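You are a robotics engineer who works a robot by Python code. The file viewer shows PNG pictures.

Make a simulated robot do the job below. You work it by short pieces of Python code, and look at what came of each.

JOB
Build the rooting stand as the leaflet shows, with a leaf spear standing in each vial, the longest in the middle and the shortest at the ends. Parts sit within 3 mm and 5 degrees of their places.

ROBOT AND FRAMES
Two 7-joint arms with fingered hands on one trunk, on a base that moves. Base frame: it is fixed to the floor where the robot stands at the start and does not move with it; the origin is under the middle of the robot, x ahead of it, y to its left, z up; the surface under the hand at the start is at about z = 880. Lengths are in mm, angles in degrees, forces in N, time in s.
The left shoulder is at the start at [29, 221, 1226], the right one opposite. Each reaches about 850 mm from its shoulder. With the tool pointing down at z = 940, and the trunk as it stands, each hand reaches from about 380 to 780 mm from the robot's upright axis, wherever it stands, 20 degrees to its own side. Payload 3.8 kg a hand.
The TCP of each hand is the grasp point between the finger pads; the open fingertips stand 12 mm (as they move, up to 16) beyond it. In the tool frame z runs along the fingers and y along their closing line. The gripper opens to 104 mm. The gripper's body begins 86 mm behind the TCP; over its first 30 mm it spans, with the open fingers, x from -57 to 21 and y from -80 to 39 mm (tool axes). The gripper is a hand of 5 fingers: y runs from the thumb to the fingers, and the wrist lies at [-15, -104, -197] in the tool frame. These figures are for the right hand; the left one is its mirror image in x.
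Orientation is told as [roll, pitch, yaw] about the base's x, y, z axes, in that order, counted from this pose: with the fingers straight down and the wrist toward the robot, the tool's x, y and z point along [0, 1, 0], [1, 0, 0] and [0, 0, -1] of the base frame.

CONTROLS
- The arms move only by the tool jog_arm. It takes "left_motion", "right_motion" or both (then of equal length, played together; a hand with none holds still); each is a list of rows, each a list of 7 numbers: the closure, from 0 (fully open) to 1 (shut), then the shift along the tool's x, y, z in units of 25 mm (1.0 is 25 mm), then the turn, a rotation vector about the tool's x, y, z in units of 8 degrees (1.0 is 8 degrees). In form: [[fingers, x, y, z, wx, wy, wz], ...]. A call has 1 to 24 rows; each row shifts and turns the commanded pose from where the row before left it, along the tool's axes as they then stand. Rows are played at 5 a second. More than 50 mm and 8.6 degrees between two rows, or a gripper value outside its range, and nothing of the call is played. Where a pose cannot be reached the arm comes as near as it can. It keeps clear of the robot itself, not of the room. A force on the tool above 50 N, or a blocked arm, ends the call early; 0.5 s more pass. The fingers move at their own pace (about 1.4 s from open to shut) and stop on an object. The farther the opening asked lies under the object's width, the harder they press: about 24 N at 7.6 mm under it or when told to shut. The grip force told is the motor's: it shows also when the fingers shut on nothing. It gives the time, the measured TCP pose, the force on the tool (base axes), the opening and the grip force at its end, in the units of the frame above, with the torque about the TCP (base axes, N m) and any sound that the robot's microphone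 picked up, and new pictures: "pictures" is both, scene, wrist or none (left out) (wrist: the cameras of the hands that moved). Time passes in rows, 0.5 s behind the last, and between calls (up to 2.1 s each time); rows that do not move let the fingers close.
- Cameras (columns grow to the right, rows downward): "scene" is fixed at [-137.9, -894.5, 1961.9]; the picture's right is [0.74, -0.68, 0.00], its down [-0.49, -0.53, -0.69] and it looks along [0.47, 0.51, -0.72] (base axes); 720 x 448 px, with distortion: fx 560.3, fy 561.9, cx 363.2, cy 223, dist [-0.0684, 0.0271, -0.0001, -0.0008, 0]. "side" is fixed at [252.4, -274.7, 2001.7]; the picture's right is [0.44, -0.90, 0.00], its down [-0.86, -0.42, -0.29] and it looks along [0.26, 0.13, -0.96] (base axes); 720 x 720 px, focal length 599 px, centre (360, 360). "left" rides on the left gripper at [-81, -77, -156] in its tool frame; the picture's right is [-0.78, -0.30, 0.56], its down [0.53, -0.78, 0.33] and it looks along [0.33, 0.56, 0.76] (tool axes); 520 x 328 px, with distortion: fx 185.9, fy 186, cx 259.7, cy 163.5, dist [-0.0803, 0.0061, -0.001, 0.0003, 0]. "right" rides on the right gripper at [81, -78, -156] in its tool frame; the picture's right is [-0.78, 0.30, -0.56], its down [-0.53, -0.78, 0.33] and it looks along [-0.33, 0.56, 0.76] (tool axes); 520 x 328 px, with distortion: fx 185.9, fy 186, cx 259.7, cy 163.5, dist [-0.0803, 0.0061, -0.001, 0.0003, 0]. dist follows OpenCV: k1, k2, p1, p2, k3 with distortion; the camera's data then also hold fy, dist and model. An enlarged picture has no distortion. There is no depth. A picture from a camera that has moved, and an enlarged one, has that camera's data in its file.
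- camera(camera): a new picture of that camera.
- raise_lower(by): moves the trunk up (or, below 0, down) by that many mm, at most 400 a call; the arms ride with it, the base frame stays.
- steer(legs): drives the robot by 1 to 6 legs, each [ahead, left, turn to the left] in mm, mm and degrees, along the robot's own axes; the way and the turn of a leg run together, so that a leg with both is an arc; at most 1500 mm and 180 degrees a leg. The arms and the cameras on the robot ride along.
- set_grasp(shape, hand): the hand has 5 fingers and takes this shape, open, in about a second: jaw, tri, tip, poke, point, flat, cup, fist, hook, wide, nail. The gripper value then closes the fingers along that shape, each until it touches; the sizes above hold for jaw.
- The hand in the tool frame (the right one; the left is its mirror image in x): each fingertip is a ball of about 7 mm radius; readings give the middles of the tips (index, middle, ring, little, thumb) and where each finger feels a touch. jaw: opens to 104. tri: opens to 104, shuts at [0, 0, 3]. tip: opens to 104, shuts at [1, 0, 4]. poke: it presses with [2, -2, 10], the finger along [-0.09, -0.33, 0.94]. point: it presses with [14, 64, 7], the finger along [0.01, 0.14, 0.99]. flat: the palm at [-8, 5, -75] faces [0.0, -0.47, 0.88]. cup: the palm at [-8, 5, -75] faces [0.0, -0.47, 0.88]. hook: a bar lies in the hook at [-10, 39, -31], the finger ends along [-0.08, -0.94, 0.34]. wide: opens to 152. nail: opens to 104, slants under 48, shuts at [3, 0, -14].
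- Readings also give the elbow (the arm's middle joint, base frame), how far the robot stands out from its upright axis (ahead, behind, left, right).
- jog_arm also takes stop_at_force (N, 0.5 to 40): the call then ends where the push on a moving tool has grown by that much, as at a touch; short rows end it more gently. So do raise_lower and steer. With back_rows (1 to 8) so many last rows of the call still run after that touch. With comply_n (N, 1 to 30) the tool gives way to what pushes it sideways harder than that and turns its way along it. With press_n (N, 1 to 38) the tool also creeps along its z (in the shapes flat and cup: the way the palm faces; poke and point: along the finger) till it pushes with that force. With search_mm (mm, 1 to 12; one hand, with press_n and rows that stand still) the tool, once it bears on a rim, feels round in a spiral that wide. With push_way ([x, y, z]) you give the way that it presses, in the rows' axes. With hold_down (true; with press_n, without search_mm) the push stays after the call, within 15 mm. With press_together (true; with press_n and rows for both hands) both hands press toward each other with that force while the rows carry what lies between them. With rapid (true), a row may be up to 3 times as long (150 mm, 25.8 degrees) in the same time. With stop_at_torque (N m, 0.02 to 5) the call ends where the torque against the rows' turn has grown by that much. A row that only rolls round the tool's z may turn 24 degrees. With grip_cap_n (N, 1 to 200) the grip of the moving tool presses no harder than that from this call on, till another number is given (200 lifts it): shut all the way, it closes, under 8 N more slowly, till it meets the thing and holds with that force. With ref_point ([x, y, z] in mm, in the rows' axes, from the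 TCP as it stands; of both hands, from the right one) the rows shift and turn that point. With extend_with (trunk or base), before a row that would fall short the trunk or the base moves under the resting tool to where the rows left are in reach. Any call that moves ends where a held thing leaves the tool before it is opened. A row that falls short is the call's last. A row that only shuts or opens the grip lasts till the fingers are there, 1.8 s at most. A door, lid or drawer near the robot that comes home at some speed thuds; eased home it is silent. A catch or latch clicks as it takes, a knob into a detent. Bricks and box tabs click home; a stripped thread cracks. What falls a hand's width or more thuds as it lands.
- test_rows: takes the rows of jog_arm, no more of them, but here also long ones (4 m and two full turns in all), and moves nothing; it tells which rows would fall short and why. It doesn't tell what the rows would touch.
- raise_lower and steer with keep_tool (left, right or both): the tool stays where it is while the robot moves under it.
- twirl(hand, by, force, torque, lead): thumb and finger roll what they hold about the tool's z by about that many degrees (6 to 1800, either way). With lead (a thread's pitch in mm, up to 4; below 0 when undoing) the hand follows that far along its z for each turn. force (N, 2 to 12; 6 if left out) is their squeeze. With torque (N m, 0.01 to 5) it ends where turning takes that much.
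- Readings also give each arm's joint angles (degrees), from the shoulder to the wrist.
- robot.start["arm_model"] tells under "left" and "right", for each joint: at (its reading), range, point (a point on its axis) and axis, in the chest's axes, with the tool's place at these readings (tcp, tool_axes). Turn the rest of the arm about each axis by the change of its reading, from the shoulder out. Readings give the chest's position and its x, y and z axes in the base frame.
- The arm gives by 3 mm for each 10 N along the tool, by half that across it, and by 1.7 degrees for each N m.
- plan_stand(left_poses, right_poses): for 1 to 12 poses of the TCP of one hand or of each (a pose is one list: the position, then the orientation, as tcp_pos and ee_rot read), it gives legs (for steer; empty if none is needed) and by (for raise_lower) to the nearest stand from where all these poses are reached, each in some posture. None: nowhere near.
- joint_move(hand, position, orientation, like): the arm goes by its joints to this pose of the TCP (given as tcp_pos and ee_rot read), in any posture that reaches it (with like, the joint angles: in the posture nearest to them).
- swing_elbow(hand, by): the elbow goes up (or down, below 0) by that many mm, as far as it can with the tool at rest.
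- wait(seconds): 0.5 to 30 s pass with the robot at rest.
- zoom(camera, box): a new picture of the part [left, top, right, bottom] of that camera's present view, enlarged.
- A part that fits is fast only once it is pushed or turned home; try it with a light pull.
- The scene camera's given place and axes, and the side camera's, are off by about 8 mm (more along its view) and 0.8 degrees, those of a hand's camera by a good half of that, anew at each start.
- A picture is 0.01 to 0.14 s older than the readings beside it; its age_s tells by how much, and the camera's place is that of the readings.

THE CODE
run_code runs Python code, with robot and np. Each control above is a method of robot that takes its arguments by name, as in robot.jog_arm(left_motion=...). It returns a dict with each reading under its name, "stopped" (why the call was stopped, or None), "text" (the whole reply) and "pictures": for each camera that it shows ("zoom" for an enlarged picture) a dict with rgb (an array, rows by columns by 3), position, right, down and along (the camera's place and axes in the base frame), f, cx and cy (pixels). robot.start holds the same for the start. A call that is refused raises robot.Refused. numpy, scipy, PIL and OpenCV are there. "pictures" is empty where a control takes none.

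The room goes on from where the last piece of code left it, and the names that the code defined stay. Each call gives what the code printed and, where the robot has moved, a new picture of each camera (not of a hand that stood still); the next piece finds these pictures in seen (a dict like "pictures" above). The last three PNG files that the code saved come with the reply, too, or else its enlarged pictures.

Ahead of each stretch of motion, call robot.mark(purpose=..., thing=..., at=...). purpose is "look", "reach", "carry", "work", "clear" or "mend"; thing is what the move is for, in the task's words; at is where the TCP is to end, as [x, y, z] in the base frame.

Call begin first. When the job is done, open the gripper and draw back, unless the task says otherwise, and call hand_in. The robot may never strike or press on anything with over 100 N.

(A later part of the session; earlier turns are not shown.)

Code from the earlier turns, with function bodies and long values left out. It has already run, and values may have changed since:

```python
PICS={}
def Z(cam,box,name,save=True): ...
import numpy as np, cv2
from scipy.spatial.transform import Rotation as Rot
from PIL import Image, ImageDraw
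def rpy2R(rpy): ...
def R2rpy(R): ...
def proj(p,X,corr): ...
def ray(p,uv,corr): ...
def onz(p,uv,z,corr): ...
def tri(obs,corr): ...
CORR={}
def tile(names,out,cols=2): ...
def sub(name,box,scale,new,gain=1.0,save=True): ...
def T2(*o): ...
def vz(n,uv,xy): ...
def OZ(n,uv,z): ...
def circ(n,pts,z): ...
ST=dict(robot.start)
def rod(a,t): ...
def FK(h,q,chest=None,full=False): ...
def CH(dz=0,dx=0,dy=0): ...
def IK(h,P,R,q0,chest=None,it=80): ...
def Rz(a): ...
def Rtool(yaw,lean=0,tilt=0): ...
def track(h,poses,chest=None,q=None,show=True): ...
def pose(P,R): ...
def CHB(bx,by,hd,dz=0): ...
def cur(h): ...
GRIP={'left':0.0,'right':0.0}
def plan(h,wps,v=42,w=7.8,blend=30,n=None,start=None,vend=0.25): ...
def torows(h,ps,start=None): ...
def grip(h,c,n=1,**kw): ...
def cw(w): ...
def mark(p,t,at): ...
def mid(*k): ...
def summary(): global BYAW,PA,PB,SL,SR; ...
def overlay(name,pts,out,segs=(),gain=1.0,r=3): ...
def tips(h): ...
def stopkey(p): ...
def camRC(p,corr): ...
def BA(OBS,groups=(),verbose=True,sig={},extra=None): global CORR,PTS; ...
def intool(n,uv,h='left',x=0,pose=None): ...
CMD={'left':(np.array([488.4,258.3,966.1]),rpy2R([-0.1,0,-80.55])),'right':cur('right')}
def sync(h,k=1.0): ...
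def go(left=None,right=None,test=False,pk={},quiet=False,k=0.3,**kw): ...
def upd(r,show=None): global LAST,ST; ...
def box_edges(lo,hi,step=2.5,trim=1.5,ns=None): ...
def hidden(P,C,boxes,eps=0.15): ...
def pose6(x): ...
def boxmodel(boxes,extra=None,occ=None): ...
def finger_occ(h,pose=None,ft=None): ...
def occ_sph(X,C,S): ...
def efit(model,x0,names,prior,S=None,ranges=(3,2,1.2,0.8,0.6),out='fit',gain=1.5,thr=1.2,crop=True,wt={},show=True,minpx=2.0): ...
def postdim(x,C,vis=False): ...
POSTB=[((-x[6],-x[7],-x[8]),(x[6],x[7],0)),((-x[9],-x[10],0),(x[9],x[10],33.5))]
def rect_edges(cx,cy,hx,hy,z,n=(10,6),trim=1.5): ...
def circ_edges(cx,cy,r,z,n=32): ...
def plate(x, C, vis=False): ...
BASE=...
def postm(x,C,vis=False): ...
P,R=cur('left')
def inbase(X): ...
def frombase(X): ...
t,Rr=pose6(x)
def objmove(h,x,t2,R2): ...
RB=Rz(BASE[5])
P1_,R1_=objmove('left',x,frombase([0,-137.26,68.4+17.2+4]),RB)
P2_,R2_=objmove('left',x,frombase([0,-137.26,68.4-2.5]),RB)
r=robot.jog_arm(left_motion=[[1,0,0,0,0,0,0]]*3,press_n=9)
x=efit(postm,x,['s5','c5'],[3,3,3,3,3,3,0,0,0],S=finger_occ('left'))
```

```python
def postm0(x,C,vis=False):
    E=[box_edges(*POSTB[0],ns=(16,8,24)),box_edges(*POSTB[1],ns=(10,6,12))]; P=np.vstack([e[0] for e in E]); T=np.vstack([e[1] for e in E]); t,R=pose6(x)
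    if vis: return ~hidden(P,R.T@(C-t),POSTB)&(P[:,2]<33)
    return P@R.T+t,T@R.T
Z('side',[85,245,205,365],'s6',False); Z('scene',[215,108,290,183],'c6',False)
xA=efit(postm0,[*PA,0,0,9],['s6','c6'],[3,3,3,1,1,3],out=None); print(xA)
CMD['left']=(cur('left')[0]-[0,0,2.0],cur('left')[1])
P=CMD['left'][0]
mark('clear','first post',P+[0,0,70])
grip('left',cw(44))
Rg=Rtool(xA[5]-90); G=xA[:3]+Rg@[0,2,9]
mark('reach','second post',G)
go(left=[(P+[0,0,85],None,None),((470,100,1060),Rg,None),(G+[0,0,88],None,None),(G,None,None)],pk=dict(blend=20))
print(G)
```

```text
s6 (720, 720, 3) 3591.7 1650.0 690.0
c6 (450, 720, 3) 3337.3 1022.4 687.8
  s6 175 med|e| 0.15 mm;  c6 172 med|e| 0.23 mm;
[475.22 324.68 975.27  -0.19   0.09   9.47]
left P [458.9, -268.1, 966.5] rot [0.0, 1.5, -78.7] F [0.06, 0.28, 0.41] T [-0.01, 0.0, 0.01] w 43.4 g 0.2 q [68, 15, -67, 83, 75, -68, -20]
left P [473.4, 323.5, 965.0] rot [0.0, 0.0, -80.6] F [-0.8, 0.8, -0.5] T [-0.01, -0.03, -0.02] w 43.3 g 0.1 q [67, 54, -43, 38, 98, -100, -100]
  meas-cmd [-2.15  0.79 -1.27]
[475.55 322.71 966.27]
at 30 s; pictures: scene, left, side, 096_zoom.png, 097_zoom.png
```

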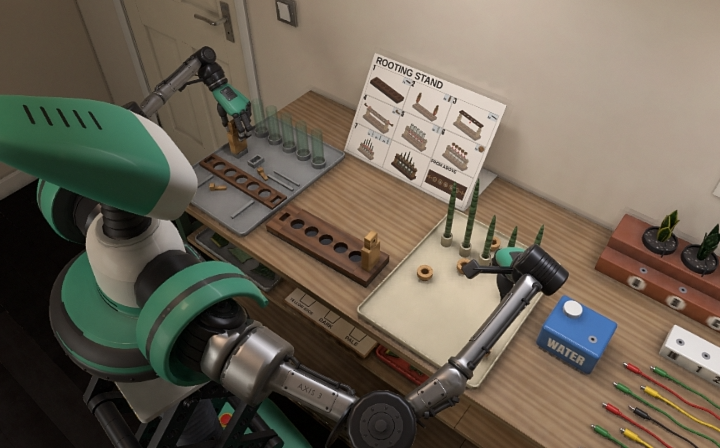

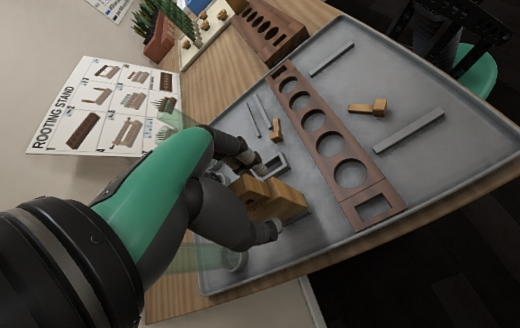

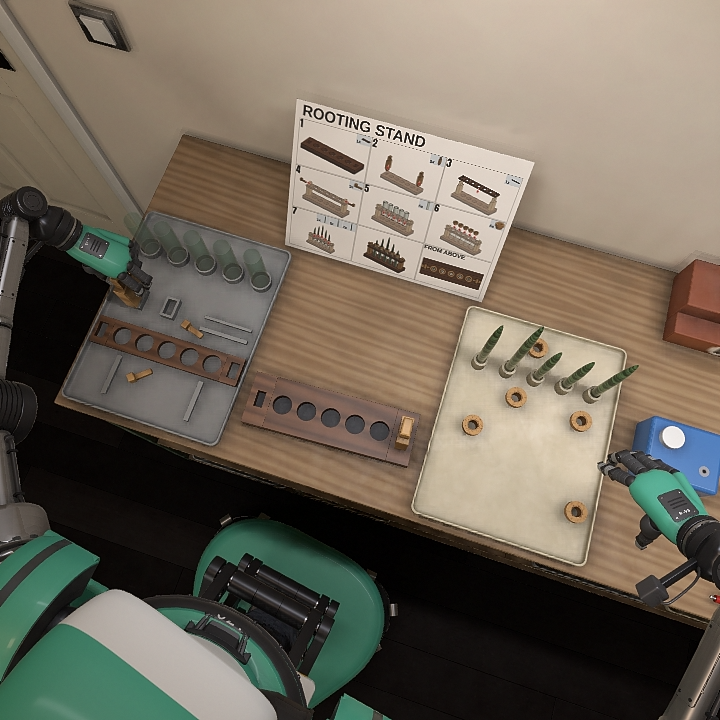

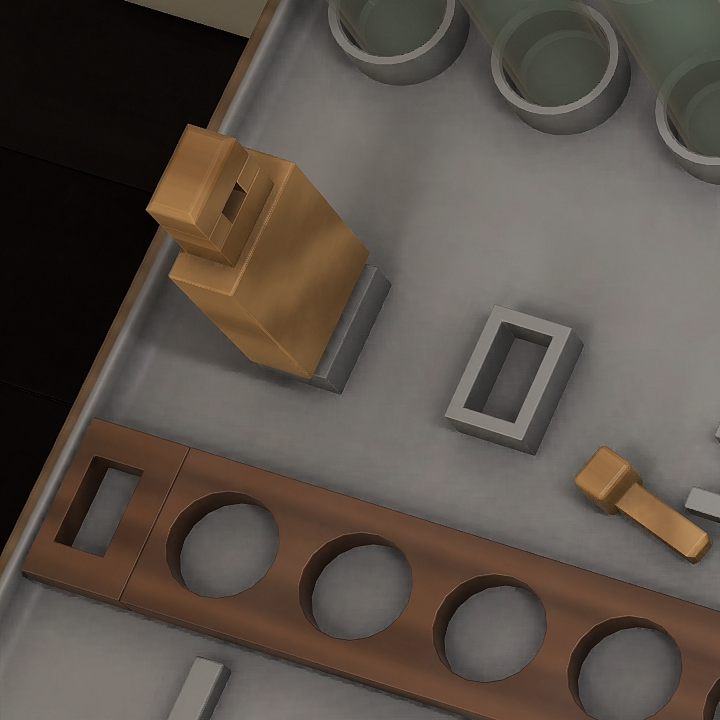

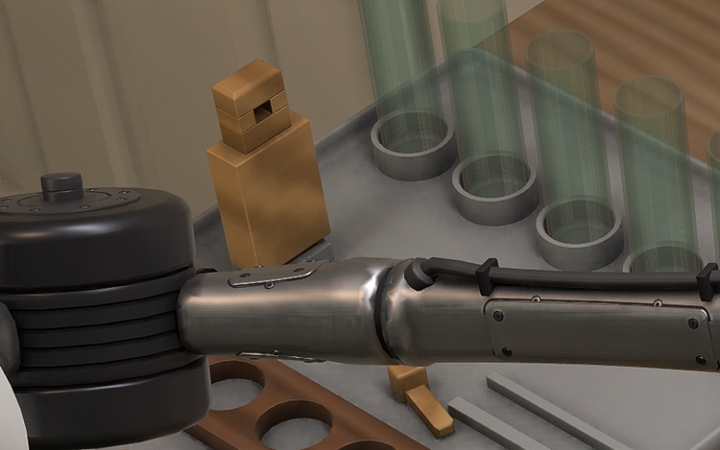

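```python
import io,contextlib
def Z(cam,box,name,save=False):
    r=robot.zoom(camera=cam,box=[float(b) for b in box]); p=r['pictures']['zoom']; p['cam']=cam; PICS[name]=p
    if save: Image.fromarray(p['rgb']).save(name+'.png')
    return p
def campic(cam):
    "pose of the camera as it stands"
    p=robot.camera(camera=cam)['pictures'][cam]; p['cam']=cam; return p
def ZA(cam,X,rad,name,save=False):
    "enlarge around a 3D point, radius in mm"
    p=PICS['start_'+cam] if cam in('side','scene') else campic(cam)
    R,C=camRC(p,CORR); X=np.array(X[:3],float); uv=proj(p,X,CORR)[0]
    d=(X-C)/np.linalg.norm(X-C); a=np.cross(d,R[:,1]); a/=np.linalg.norm(a); b=np.cross(d,a)
    q=proj(p,np.array([X+rad*(a*np.cos(t)+b*np.sin(t)) for t in np.arange(8)*np.pi/4]),CORR)
    H,W=p['rgb'].shape[:2]; lo=q.min(0); hi=q.max(0); c=(lo+hi)/2; hf=np.maximum((hi-lo)/2,[W/12.5,H/12.5] if cam!='side' else [58,58])
    box=[max(0,c[0]-hf[0]),max(0,c[1]-hf[1]),min(W,c[0]+hf[0]),min(H,c[1]+hf[1])]
    return Z(cam,box,name,save)
RAIL=efit(plate,[*mid('RL_FL','RL_NR','RR_FR','RR_NL'),0,0,9.3,27.5,153,137.3,15.8,8.9,46.7,18.2],['s_mid','s_posts','s_pinA','c_mid','c_pinA'],[2,2,2,.3,.3,1,1,1,1,1,1,1,1],out=None,ranges=(1.5,1,0.7,0.5)); print(RAIL)
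def camfit(names,objs,S=None,prior=(3,3,3,.4,.4,.4),out='fit',store=True,ranges=(2.5,1.5,1,0.7)):
    p=PICS[names[0]]; R,C=camRC(p,CORR)
    W=[m(x,C) for m,x in objs]; X=np.vstack([w[0] for w in W]); T=np.vstack([w[1] for w in W]); V=np.concatenate([m(x,C,True) for m,x in objs])&(((X-C)@R[:,2])>50)
    X=X[V];T=T[V]
    def m(x,C_,vis=False):
        if vis: return np.ones(len(X),bool)
        D=R@Rot.from_rotvec(np.radians(x[3:6])).as_matrix().T@R.T
        return C+(X-C-R@x[:3])@D.T,T@D.T
    x=efit(m,np.zeros(6),names,prior,S=S,out=out,ranges=ranges)
    if store: CORR[p['_k']]=CORR.get(p['_k'],0)+x
    return x
ZA('left',xA[:3]-[0,0,20],70,'l7a'); ZA('left',RAIL[:3]+[0,70,0],110,'l7b'); ZA('left',[420,20,905],130,'l7c')
print(camfit(['l7a','l7b','l7c'],[(postm0,xA),(plate,RAIL),(plate,BASE)],S=finger_occ('left')))
```

```text
s_mid 109 med|e| 0.07 mm;  s_posts 187 med|e| 0.08 mm;  s_pinA 185 med|e| 0.08 mm;  c_mid 163 med|e| 0.01 mm;  c_pinA 285 med|e| 0.11 mm;
[408.24 215.91 899.89  -0.02   0.17   9.13  27.88 152.08 137.3   15.61   8.76  46.74  18.11]
  l7a 213 med|e| 0.35 mm;  l7b 401 med|e| 0.25 mm;  l7c 397 med|e| 0.31 mm;
[ 0.65  0.08  1.09  0.13 -0.18  0.04]
at 30 s; pictures: fit.png
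```

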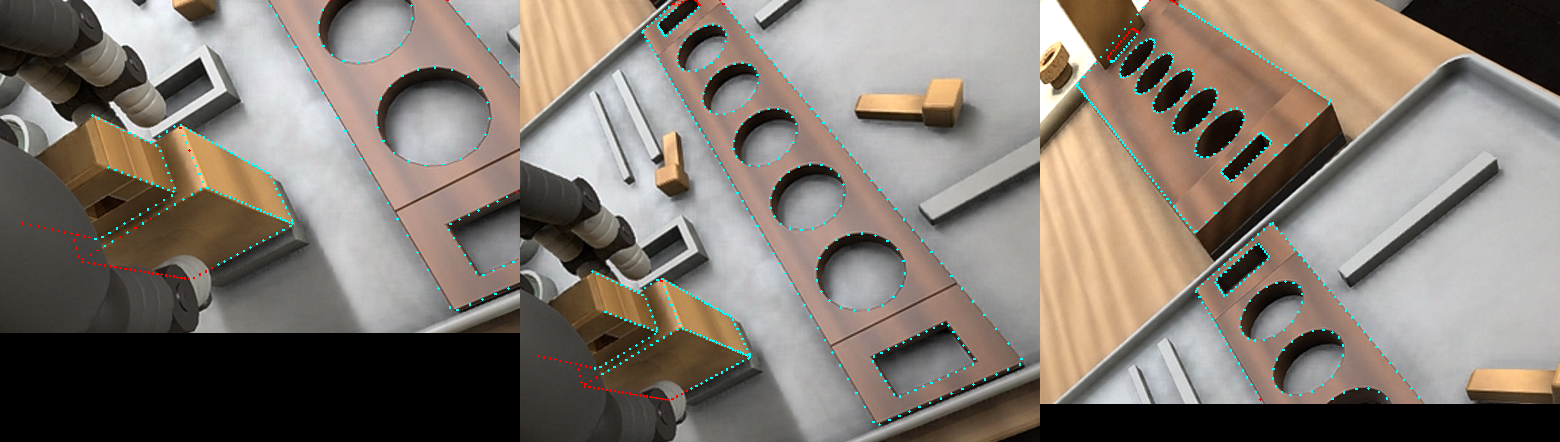

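```python
mark('reach','second post',cur('left')[0])
grip('left',1.0,grip_cap_n=18)
P=CMD['left'][0]; Rp=Rtool(BASE[5]-90)
tgt=frombase([0,137.26,68.4+17.2+10])+Rp@[-1,1.5,10]
mark('carry','second post',tgt)
go(left=[(P+[0,0,50],None,1),(tgt+[5,25,22],Rp,1),(tgt,None,1)],pk=dict(blend=18))
P,R=cur('left')
for c,n in(('side','s5'),('scene','c5'),('left','l5'),('right','r5')): ZA(c,P-[0,0,30],75,n)
x=efit(postm,[*(P+R@[1,-2,-11]),0,0,BASE[5],14.8,7.8,17.2],['s5','c5','l5','r5'],[5,5,5,5,5,5,0,0,0],S=finger_occ('left'),wt={'l5':.3,'r5':.3}); print(x)
t,Rr=pose6(x); print('tenon end',inbase(t+Rr@[0,0,-85.6]),'shoulder',inbase(t))
```

```text
left P [474.3, 324.1, 965.3] rot [0.0, 0.0, -80.5] F [0.23, 0.19, 0.33] T [-0.05, 0.0, 0.01] w 16.3 g 17.8 q [67, 54, -43, 38, 98, -100, -100]
  touch [[-8.9, 10.0, 3.1], [9.6, 9.9, 3.5], None, None, [-1.1, -12.3, 3.6]]
left P [402.8, 3.4, 993.9] rot [-0.4, 0.1, -78.4] F [0.1, 0.6, -0.5] T [0.02, 0.01, 0.01] w 14.3 g 17.8 q [51, 62, -46, 111, 97, -72, -39]
  touch [[-8.9, 8.6, 4.1], [8.4, 8.5, 3.3], None, None, [-0.3, -13.1, 2.4]]
  meas-cmd [ 0.32  0.37 -0.26]
Traceback (most recent call last):
  File "code35", line 9, in <module>
    for c,n in(('side','s5'),('scene','c5'),('left','l5'),('right','r5')): ZA(c,P-[0,0,30],75,n)
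                                                                           ~~^^^^^^^^^^^^^^^^^^^
  File "code34", line 18, in ZA
    return Z(cam,box,name,save)
  File "code34", line 4, in Z
    r=robot.zoom(camera=cam,box=[float(b) for b in box]); p=r['pictures']['zoom']; p['cam']=cam; PICS[name]=p
Refused: -8.712822123580906 is not a number from 0 to 328
at 34 s; pictures: scene, left, side, 109_zoom.png, 110_zoom.png, 112_zoom.png
```

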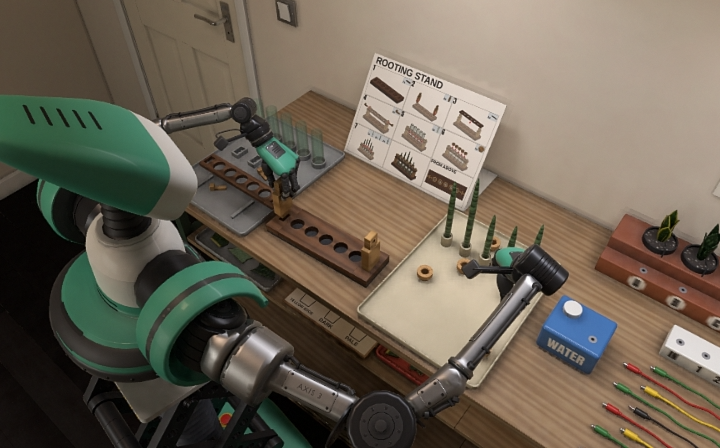

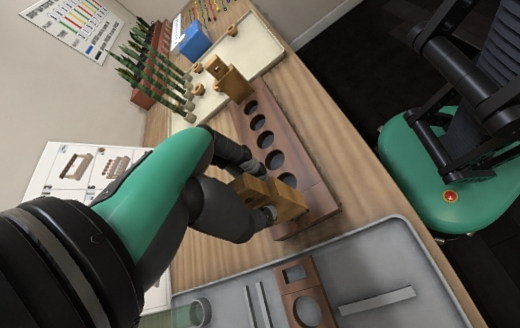

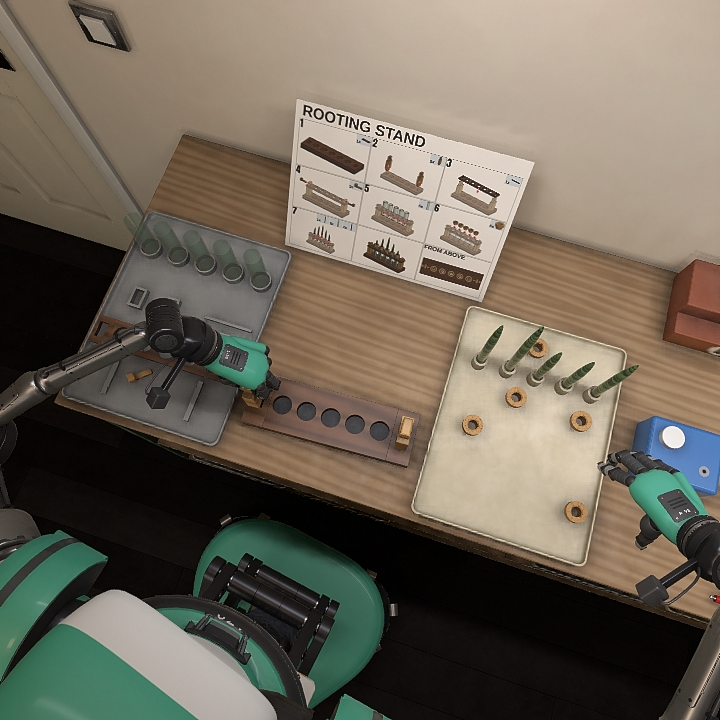

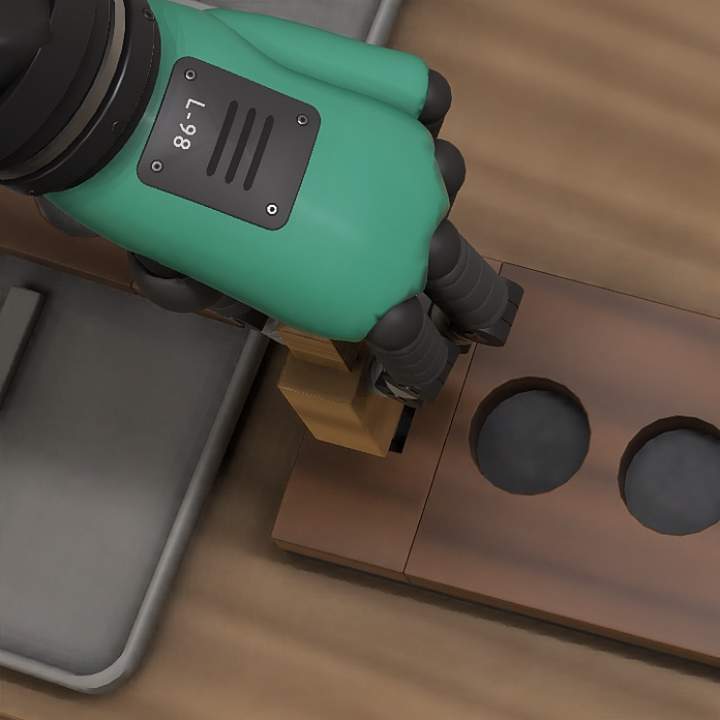

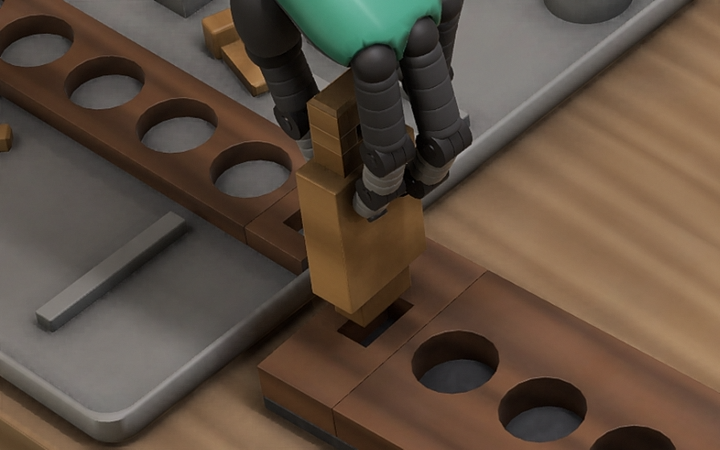

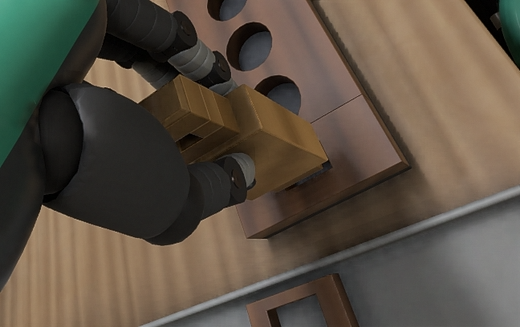

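```python
x=efit(postm,[*(P+R@[1,-2,-11]),0,0,BASE[5],14.8,7.8,17.2],['s5','c5','l5'],[5,5,5,5,5,5,0,0,0],S=finger_occ('left'),wt={'l5':.3}); print(x)
t,Rr=pose6(x); print('tenon end',inbase(t+Rr@[0,0,-85.6]),'shoulder',inbase(t))
```

```text
s5 107 med|e| 0.11 mm;  c5 161 med|e| 0.11 mm;  l5 65 med|e| 0.23 mm;
[ 405.17    4.57 1003.72    1.1     0.21   11.67   14.8     7.8    17.2 ]
tenon end [  1.63 138.36   9.57] shoulder [  1.94 136.71  95.15]
at 34 s; pictures: fit.png
```

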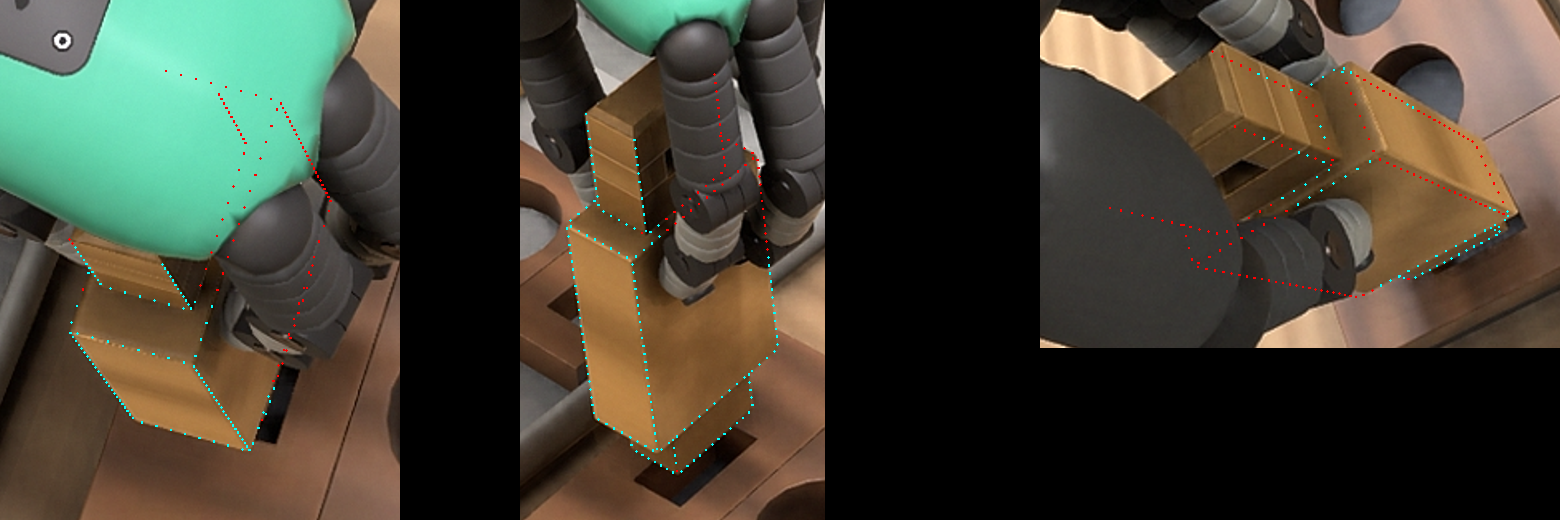

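```python
P1_,R1_=objmove('left',x,frombase([0,137.26,68.4+17.2+4]),RB)
P2_,R2_=objmove('left',x,frombase([0,137.26,68.4-2.5]),RB)
mark('carry','second post',P2_+[0,0,2.5])
r=go(left=[(P1_,R1_,1),(P2_,R2_,1)],pk=dict(v=4,w=1,blend=1.5,vend=0.75),stop_at_force=6)
print('expected seated z',P2_[2]+2.5)
if ST['left_tcp_pos'][2]<P2_[2]+8:
    mark('work','second post',P2_+[0,0,2.5])
    upd(robot.jog_arm(left_motion=[[1,0,0,0,0,0,0]]*3,press_n=9),['left'])
P,R=cur('left')
for c,n in(('side','s5'),('scene','c5')): ZA(c,P-[0,0,30],75,n)
x=efit(postm,[*frombase([0,137.26,68.4+P[2]-P2_[2]-2.5]),0,0,BASE[5],14.8,7.8,17.2],['s5','c5'],[3,3,3,3,3,3,0,0,0],S=finger_occ('left')); print(x,inbase(x[:3]))
```

```text
STOPPED: stopped in row 9 (left hand): the force on the tool changed by as much as was asked; the commanded pose now lies on the row's line, as far along as the tool got
left P [401.1, 3.3, 966.9] rot [0.3, -1.1, -78.0] F [-0.1, 0.4, 1.0] T [-0.05, -0.01, 0.0] w 14.3 g 18.6 q [49, 63, -48, 112, 96, -67, -41]
  touch [[-9.0, 9.2, 3.7], [9.0, 9.5, 3.6], None, None, [-1.1, -12.9, 2.9]]
  extra {'stopped in row 9 (left hand)': "the force on the tool changed by as much as was asked; the commanded pose now lies on the row's line, as far along as the tool got"}
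  meas-cmd [0.46 0.2  2.06]
expected seated z 967.3395377639613
left P [400.6, 2.3, 966.3] rot [0.5, -1.0, -78.0] F [0.0, -0.16, 5.31] T [-0.02, 0.01, -0.02] w 14.3 g 18.1 q [49, 63, -48, 112, 96, -67, -42]
  touch [[-8.4, 8.4, 4.2], [8.7, 8.7, 3.7], None, None, [-0.2, -13.5, 3.6]]
  s5 92 med|e| 0.09 mm;  c5 151 med|e| 0.17 mm;
[403.62   4.91 977.48  -0.46   0.38  11.75  14.8    7.8   17.2 ] [  0.5  137.37  68.92]
at 38 s; pictures: scene, left, side, fit.png
```

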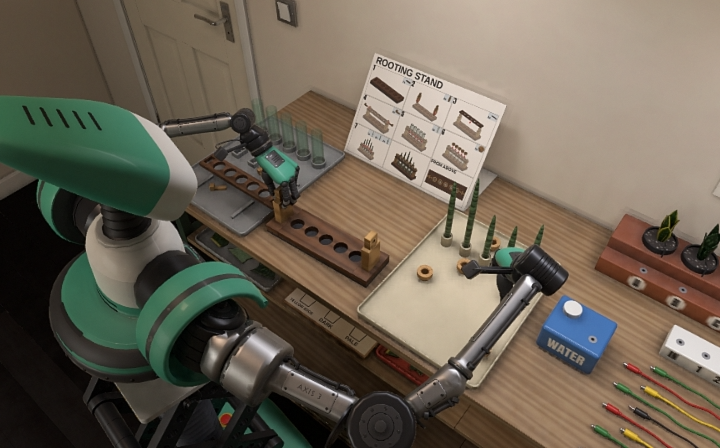

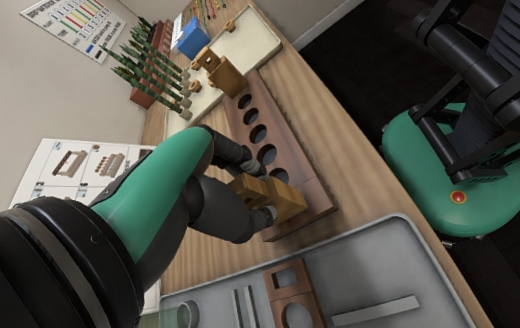

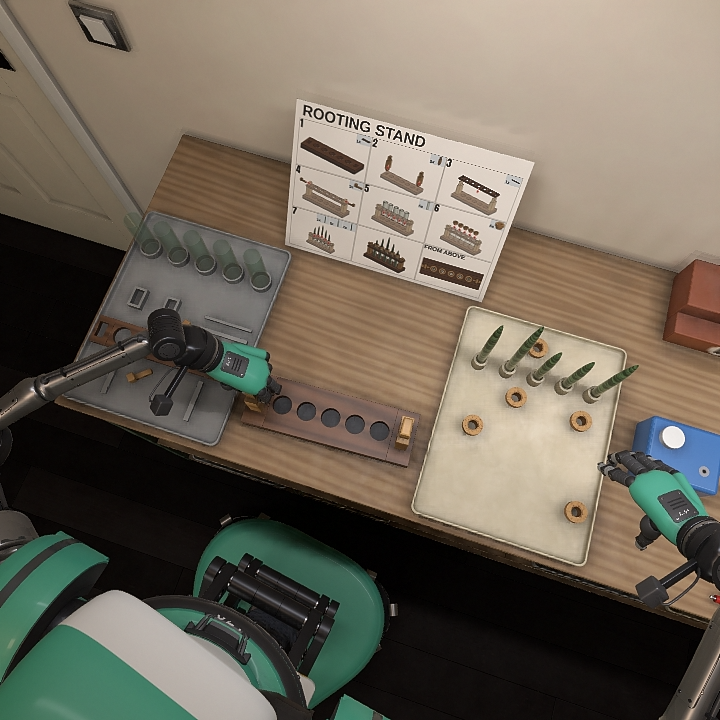

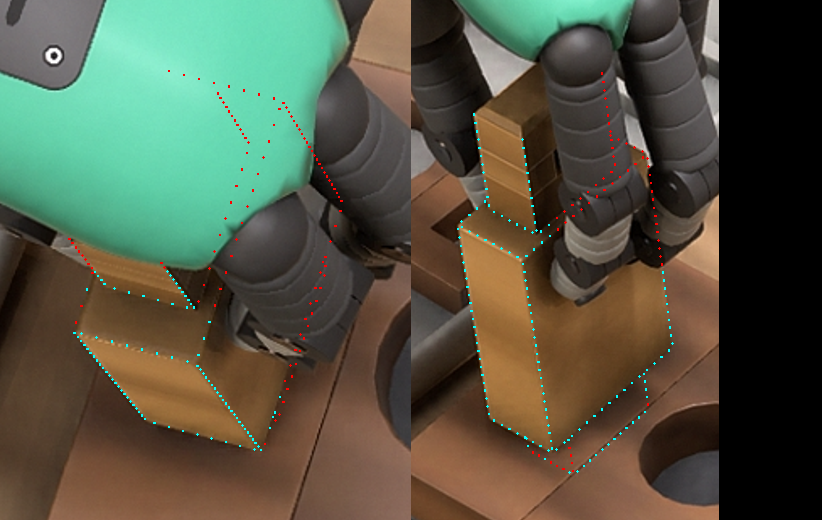

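```python
# pin frame: origin at the underside where head meets shank, x toward the tip
def pinboxes(x): 
    hl,hw,hh,sl,sw,sh=x[6:12]; return [((-hl,-hw,0),(0,hw,hh)),((0,-sw,0),(sl,sw,sh))]
def pinm(x,C,vis=False):
    bx=pinboxes(x); E=[box_edges(*bx[0],ns=(7,8,9),trim=2),box_edges(*bx[1],ns=(18,5,4),trim=2)]; P=np.vstack([e[0] for e in E]); T=np.vstack([e[1] for e in E]); t,R=pose6(x)
    if vis: return ~hidden(P,R.T@(C-t),bx)
    return P@R.T+t,T@R.T
PINA=efit(pinm,[334.5,242.5,888.5,0,0,-39.4,12.5,7,16,32,5,8],['s_pinA','c_pinA','l7b'],[3,3,2,.3,.3,4,1,1,1,1,1,1],out='fit0',wt={'l7b':.5},ranges=(2,1.5,1,.7,.5)); print(PINA)
hb=OZ('s_posts',(603,473),904.5); tb=OZ('s_posts',(700,545),896.5); print(hb,tb)
a=np.degrees(np.arctan2(*(tb-hb)[[1,0]]))
PINB=efit(pinm,[*(hb+Rz(a)@[6,0,-16]),0,0,a,*PINA[6:]],['s_posts','c_pinA','c_posts','l7b'],[3,3,2,.3,.3,4,0,0,0,0,0,0],wt={'l7b':.5},ranges=(2,1.5,1,.7,.5)); print(PINB)
tr,Rr=pose6(RAIL)
for pn in(PINA,PINB):
    t,R=pose6(pn); print([(Rr.T@(t+R@np.array(c)-tr))[:2].round(1).tolist() for c in[(-12.5,-7,0),(-12.5,7,0),(0,-7,0),(0,7,0),(33,-5,0),(33,5,0)]])
for uv in [(176,685),(184,668)]: print('bar',Rr.T@(OZ('s_vials',uv,893)-tr))
```

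```text
s_pinA 131 med|e| 0.07 mm;  c_pinA 136 med|e| 0.13 mm;  l7b 134 med|e| 0.20 mm;
[335.09 242.28 888.27   0.65   0.06 -39.57  11.88   7.69  16.73  31.4    5.08   7.82]
[469.1 209.2 904.5] [463.56 171.54 896.5 ]
  s_posts 132 med|e| 0.16 mm;  c_pinA 139 med|e| 0.13 mm;  c_posts 138 med|e| 0.13 mm;  l7b 124 med|e| 0.24 mm;
[468.19 203.74 888.47   0.43  -0.07 -99.36  11.88   7.69  16.73  31.4    5.08   7.82]
[[-81.5, 42.4], [-71.0, 51.7], [-73.3, 33.0], [-62.7, 42.3], [-50.0, 9.6], [-42.5, 16.2]]
[[54.6, -7.5], [67.9, -11.9], [50.7, -19.3], [63.9, -23.7], [42.1, -51.2], [51.6, -54.4]]
bar [ 59.93 -41.72  -6.72]
bar [ 66.22 -41.99  -6.71]
at 38 s; pictures: fit0.png, fit.png
```

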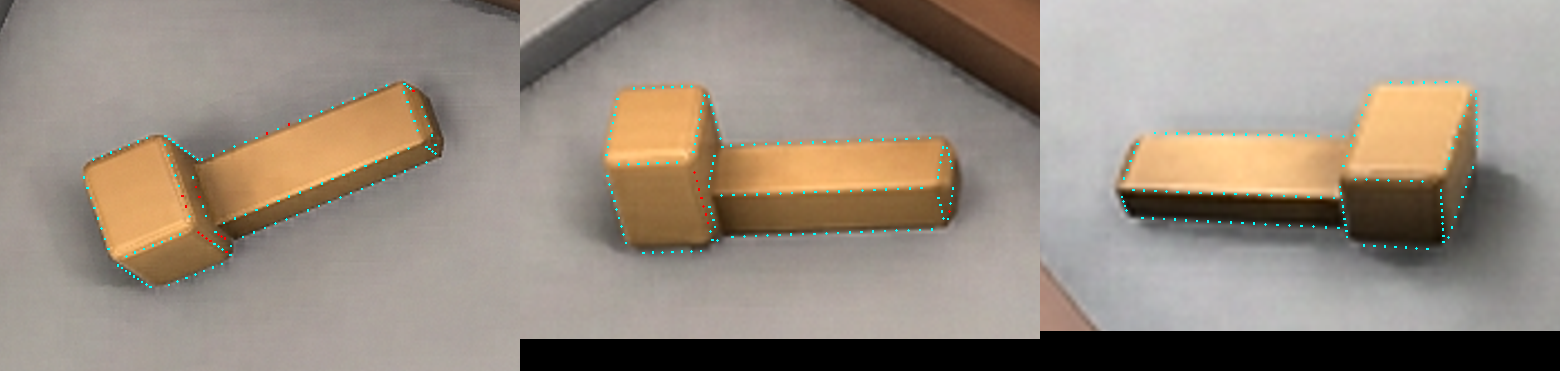

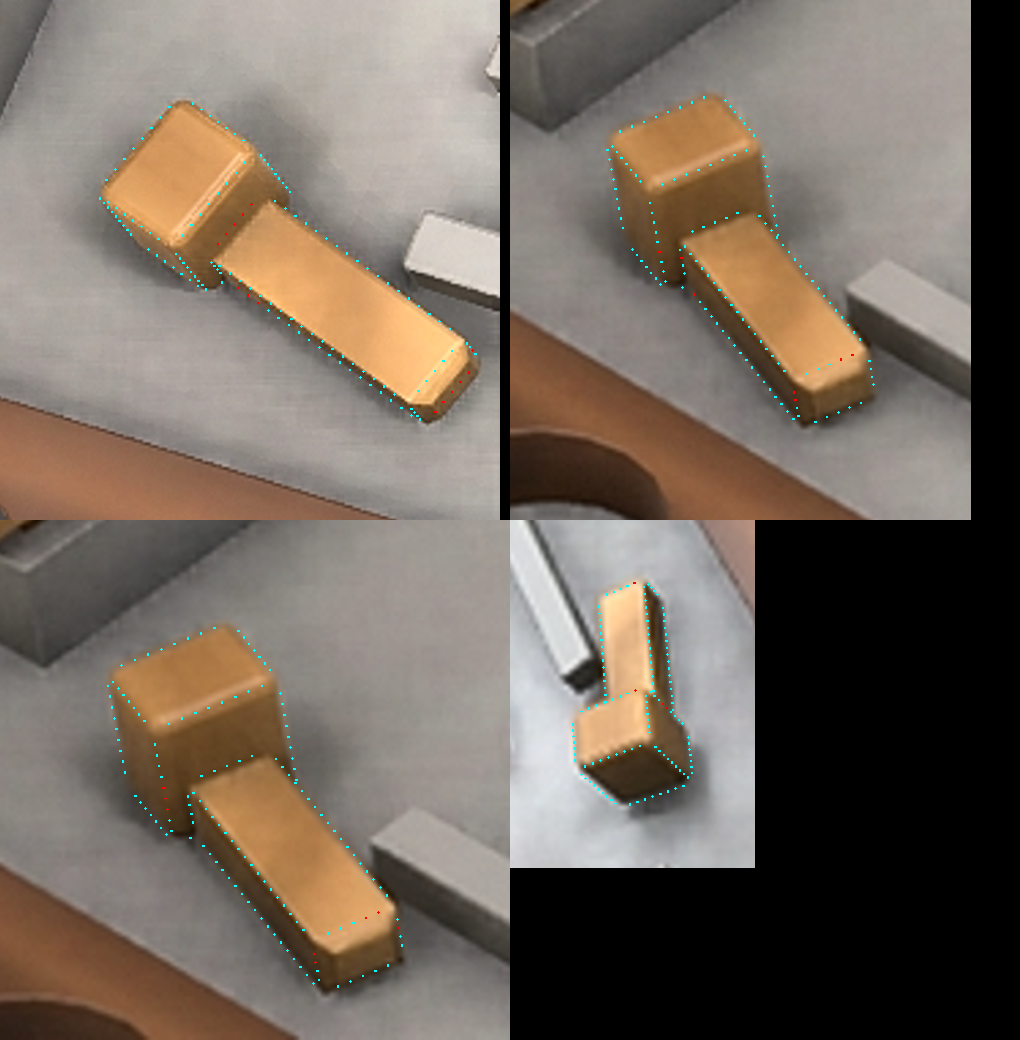

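```python
def release(h,w,dz=2.0):
    P,R=cur(h); CMD[h]=(P-[0,0,dz],R); return grip(h,cw(w))
P=cur('left')[0]
mark('clear','second post',P+[0,0,70])
release('left',48,1.8)
Rg=Rtool(RAIL[5]); G=RAIL[:3]+Rz(RAIL[5])@[0,4,0]; G[2]=920
mark('reach','rail',[G[0],G[1],901])
go(left=[(P+[0,0,78],None,cw(55)),(P+[0,70,85],Rtool(-55),cw(65)),(G+[0,0,60],Rg,None),(G,None,None)],pk=dict(blend=18))
print(G,ST['left_fingertips'])
P,R=cur('left')
ZA('scene',P,60,'c8'); ZA('left',P-[0,0,10],80,'l8')
tile([overlay('c8',tips('left'),None,gain=1.5),overlay('l8',tips('left'),None,gain=1.3)],'t2',2)
```

```text
left P [400.9, 2.2, 966.7] rot [0.5, -1.0, -78.1] F [0.01, -0.03, 0.08] T [0.03, 0.01, 0.0] w 47.1 g 0.1 q [49, 63, -48, 112, 96, -67, -41]
left P [407.1, 220.3, 917.9] rot [0.1, 0.4, 8.9] F [0.0, -0.3, -0.5] T [0.0, 0.02, -0.01] w 65.9 g 0.0 q [35, 94, -53, 121, 50, -44, 56]
  meas-cmd [-0.51  0.44 -2.1 ]
[407.61 219.86 920.  ] [[-9.3, 38.5, 4.1], [8.6, 38.9, 4.0], [24.9, -7.3, -55.5], [36.5, -8.3, -62.1], [-0.2, -40.2, 2.7]]
at 44 s; pictures: scene, left, side, t2.png
```

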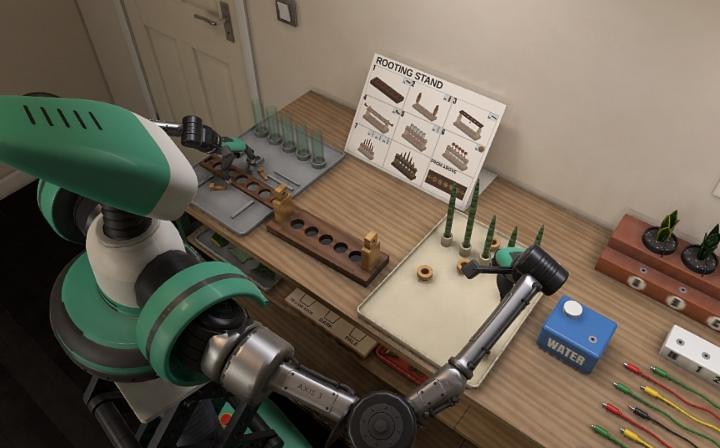

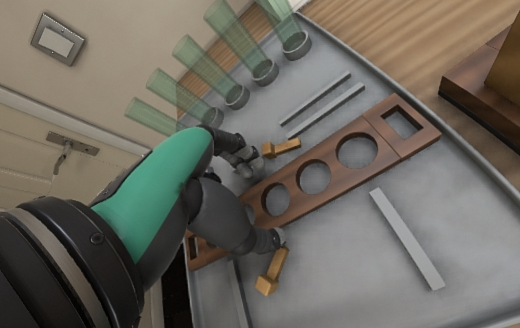

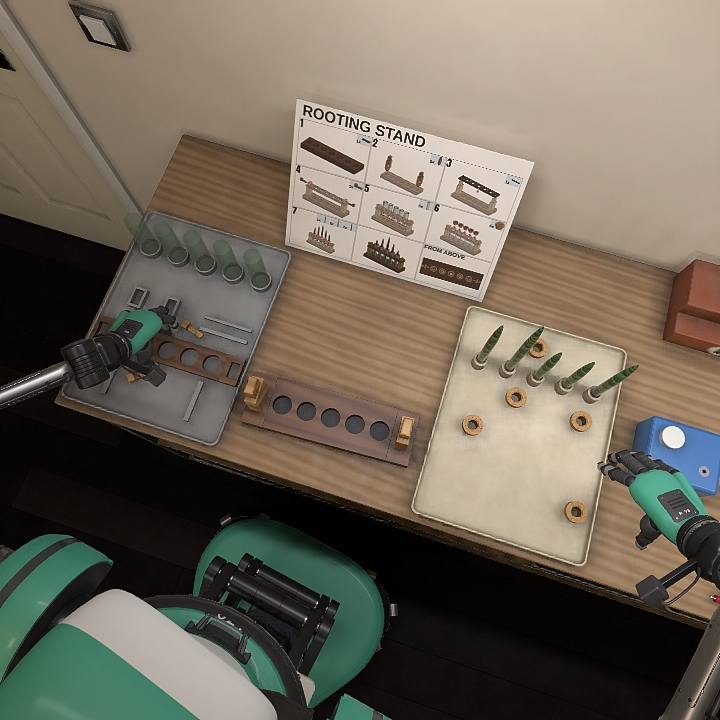

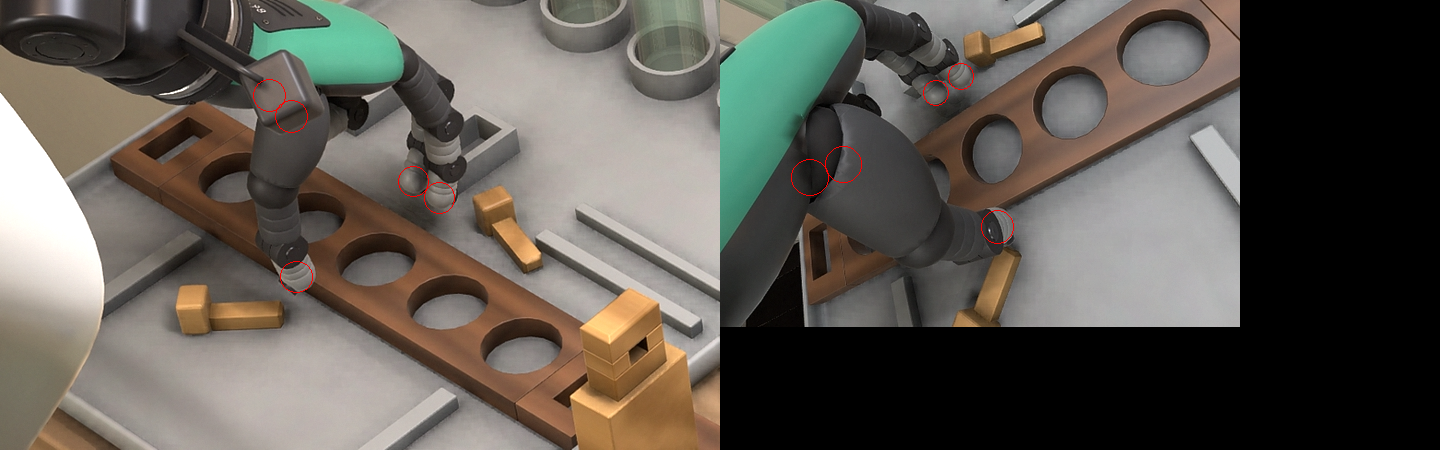

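```python
sync('left',0.6)
P=CMD['left'][0]
mark('reach','rail',[P[0],P[1],900])
r=go(left=[((G[0],G[1],897.5),Rg,None)],pk=dict(v=3.5,vend=0.5),stop_at_force=3)
```

```text
left P [407.8, 221.0, 898.2] rot [0.2, 0.3, 8.8] F [0.9, -0.2, 2.4] T [0.05, -0.04, 0.01] w 66.0 g 0.1 q [34, 92, -54, 119, 46, -43, 58]
  touch [None, [12.0, 38.9, 12.2], None, None, None]
  meas-cmd [0.19 1.14 0.7 ]
at 46 s; pictures: scene, left, side
```

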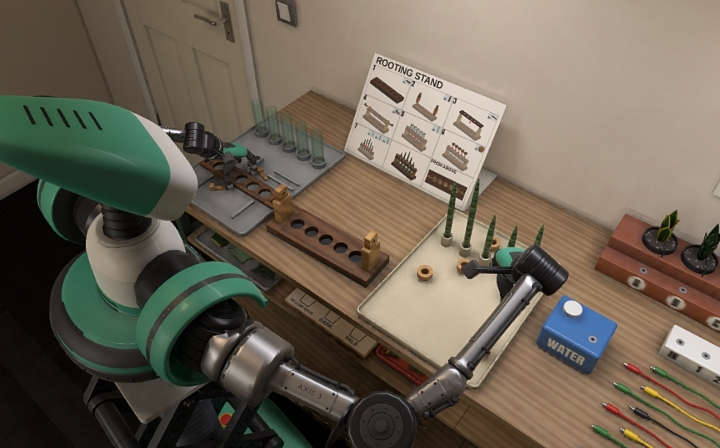

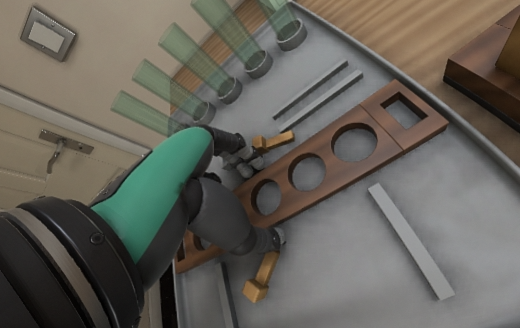

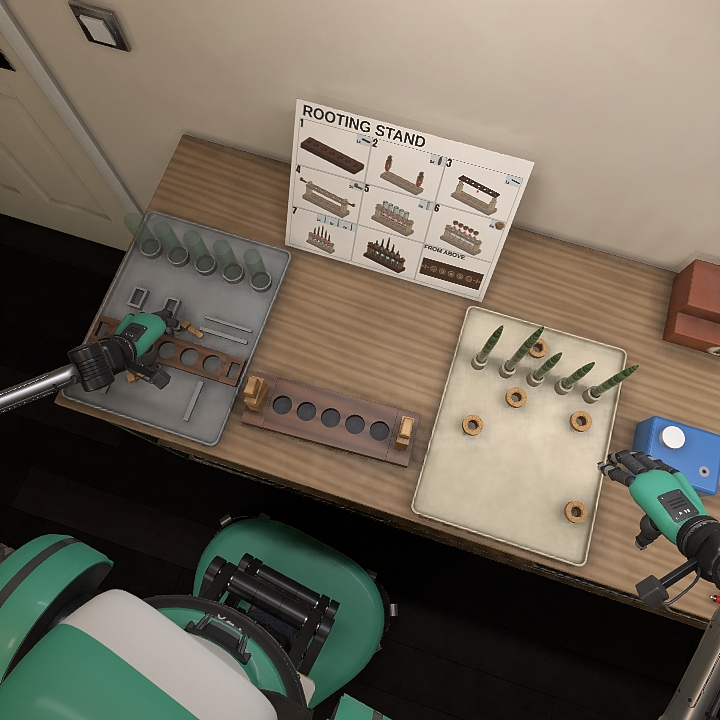

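```python
def jog(h,d,c=None,n=1,**kw):
    "shift by d (base axes) in n equal rows"
    P,R=CMD[h]; c=GRIP[h] if c is None else c; s=R.T@np.array(d,float)/25/n
    r=robot.jog_arm(**{h+'_motion':[[float(c),*map(float,s),0,0,0]]*n},**kw); GRIP[h]=c; CMD[h]=(P+d,R); upd(r,[h])
    if r.get('stopped'): sync(h)
    return r
s=CMD['left'][1].T@np.array([0,0,1.2])/25
upd(robot.jog_arm(left_motion=[[cw(61),*map(float,s),0,0,0],[1,0,0,0,0,0,0]],grip_cap_n=20),['left']); GRIP['left']=1.0; CMD['left']=(CMD['left'][0]+[0,0,1.2],CMD['left'][1])
print(ST['left_fingertips'])
PO={}
for k,sy in(('L',137.26),('R',-137.26)):
    X=frombase([0,sy,68.9])
    ZA('side',X,70,'sp'+k); ZA('scene',X-[0,0,15],65,'cp'+k)
    PO[k]=efit(postm0,[*X,0,0,BASE[5]],['sp'+k,'cp'+k],[2,2,1,2,2,2],out='fit'+k,ranges=(2,1.2,.8,.5)); t,R=pose6(PO[k]); print(k,PO[k],'top',inbase(t+R@[0,0,35]))
```

```text
left P [407.1, 221.1, 897.9] rot [0.0, 0.1, 9.2] F [0.6, 0.5, 0.2] T [0.0, 0.01, 0.0] w 48.9 g 19.8 q [33, 92, -54, 119, 46, -43, 59]
  touch [[-8.8, 29.3, 3.2], [8.6, 28.8, 3.7], None, None, [-0.1, -26.1, 3.1]]
[[-8.3, 34.0, 4.3], [9.3, 32.9, 3.6], [25.6, -6.6, -63.8], [36.0, -7.3, -68.3], [0.1, -32.0, 2.6]]
  spL 183 med|e| 0.08 mm;  cpL 178 med|e| 0.18 mm;
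L [403.7    4.76 977.58  -0.11   0.22  11.82] top [  0.68 137.27 104.02]
  spR 182 med|e| 0.12 mm;  cpR 172 med|e| 0.10 mm;
R [ 459.18 -263.92  977.42    0.07   -0.07   12.17] top [   0.06 -137.18  103.86]
at 47 s; pictures: scene, left, side, fitL.png, fitR.png
```

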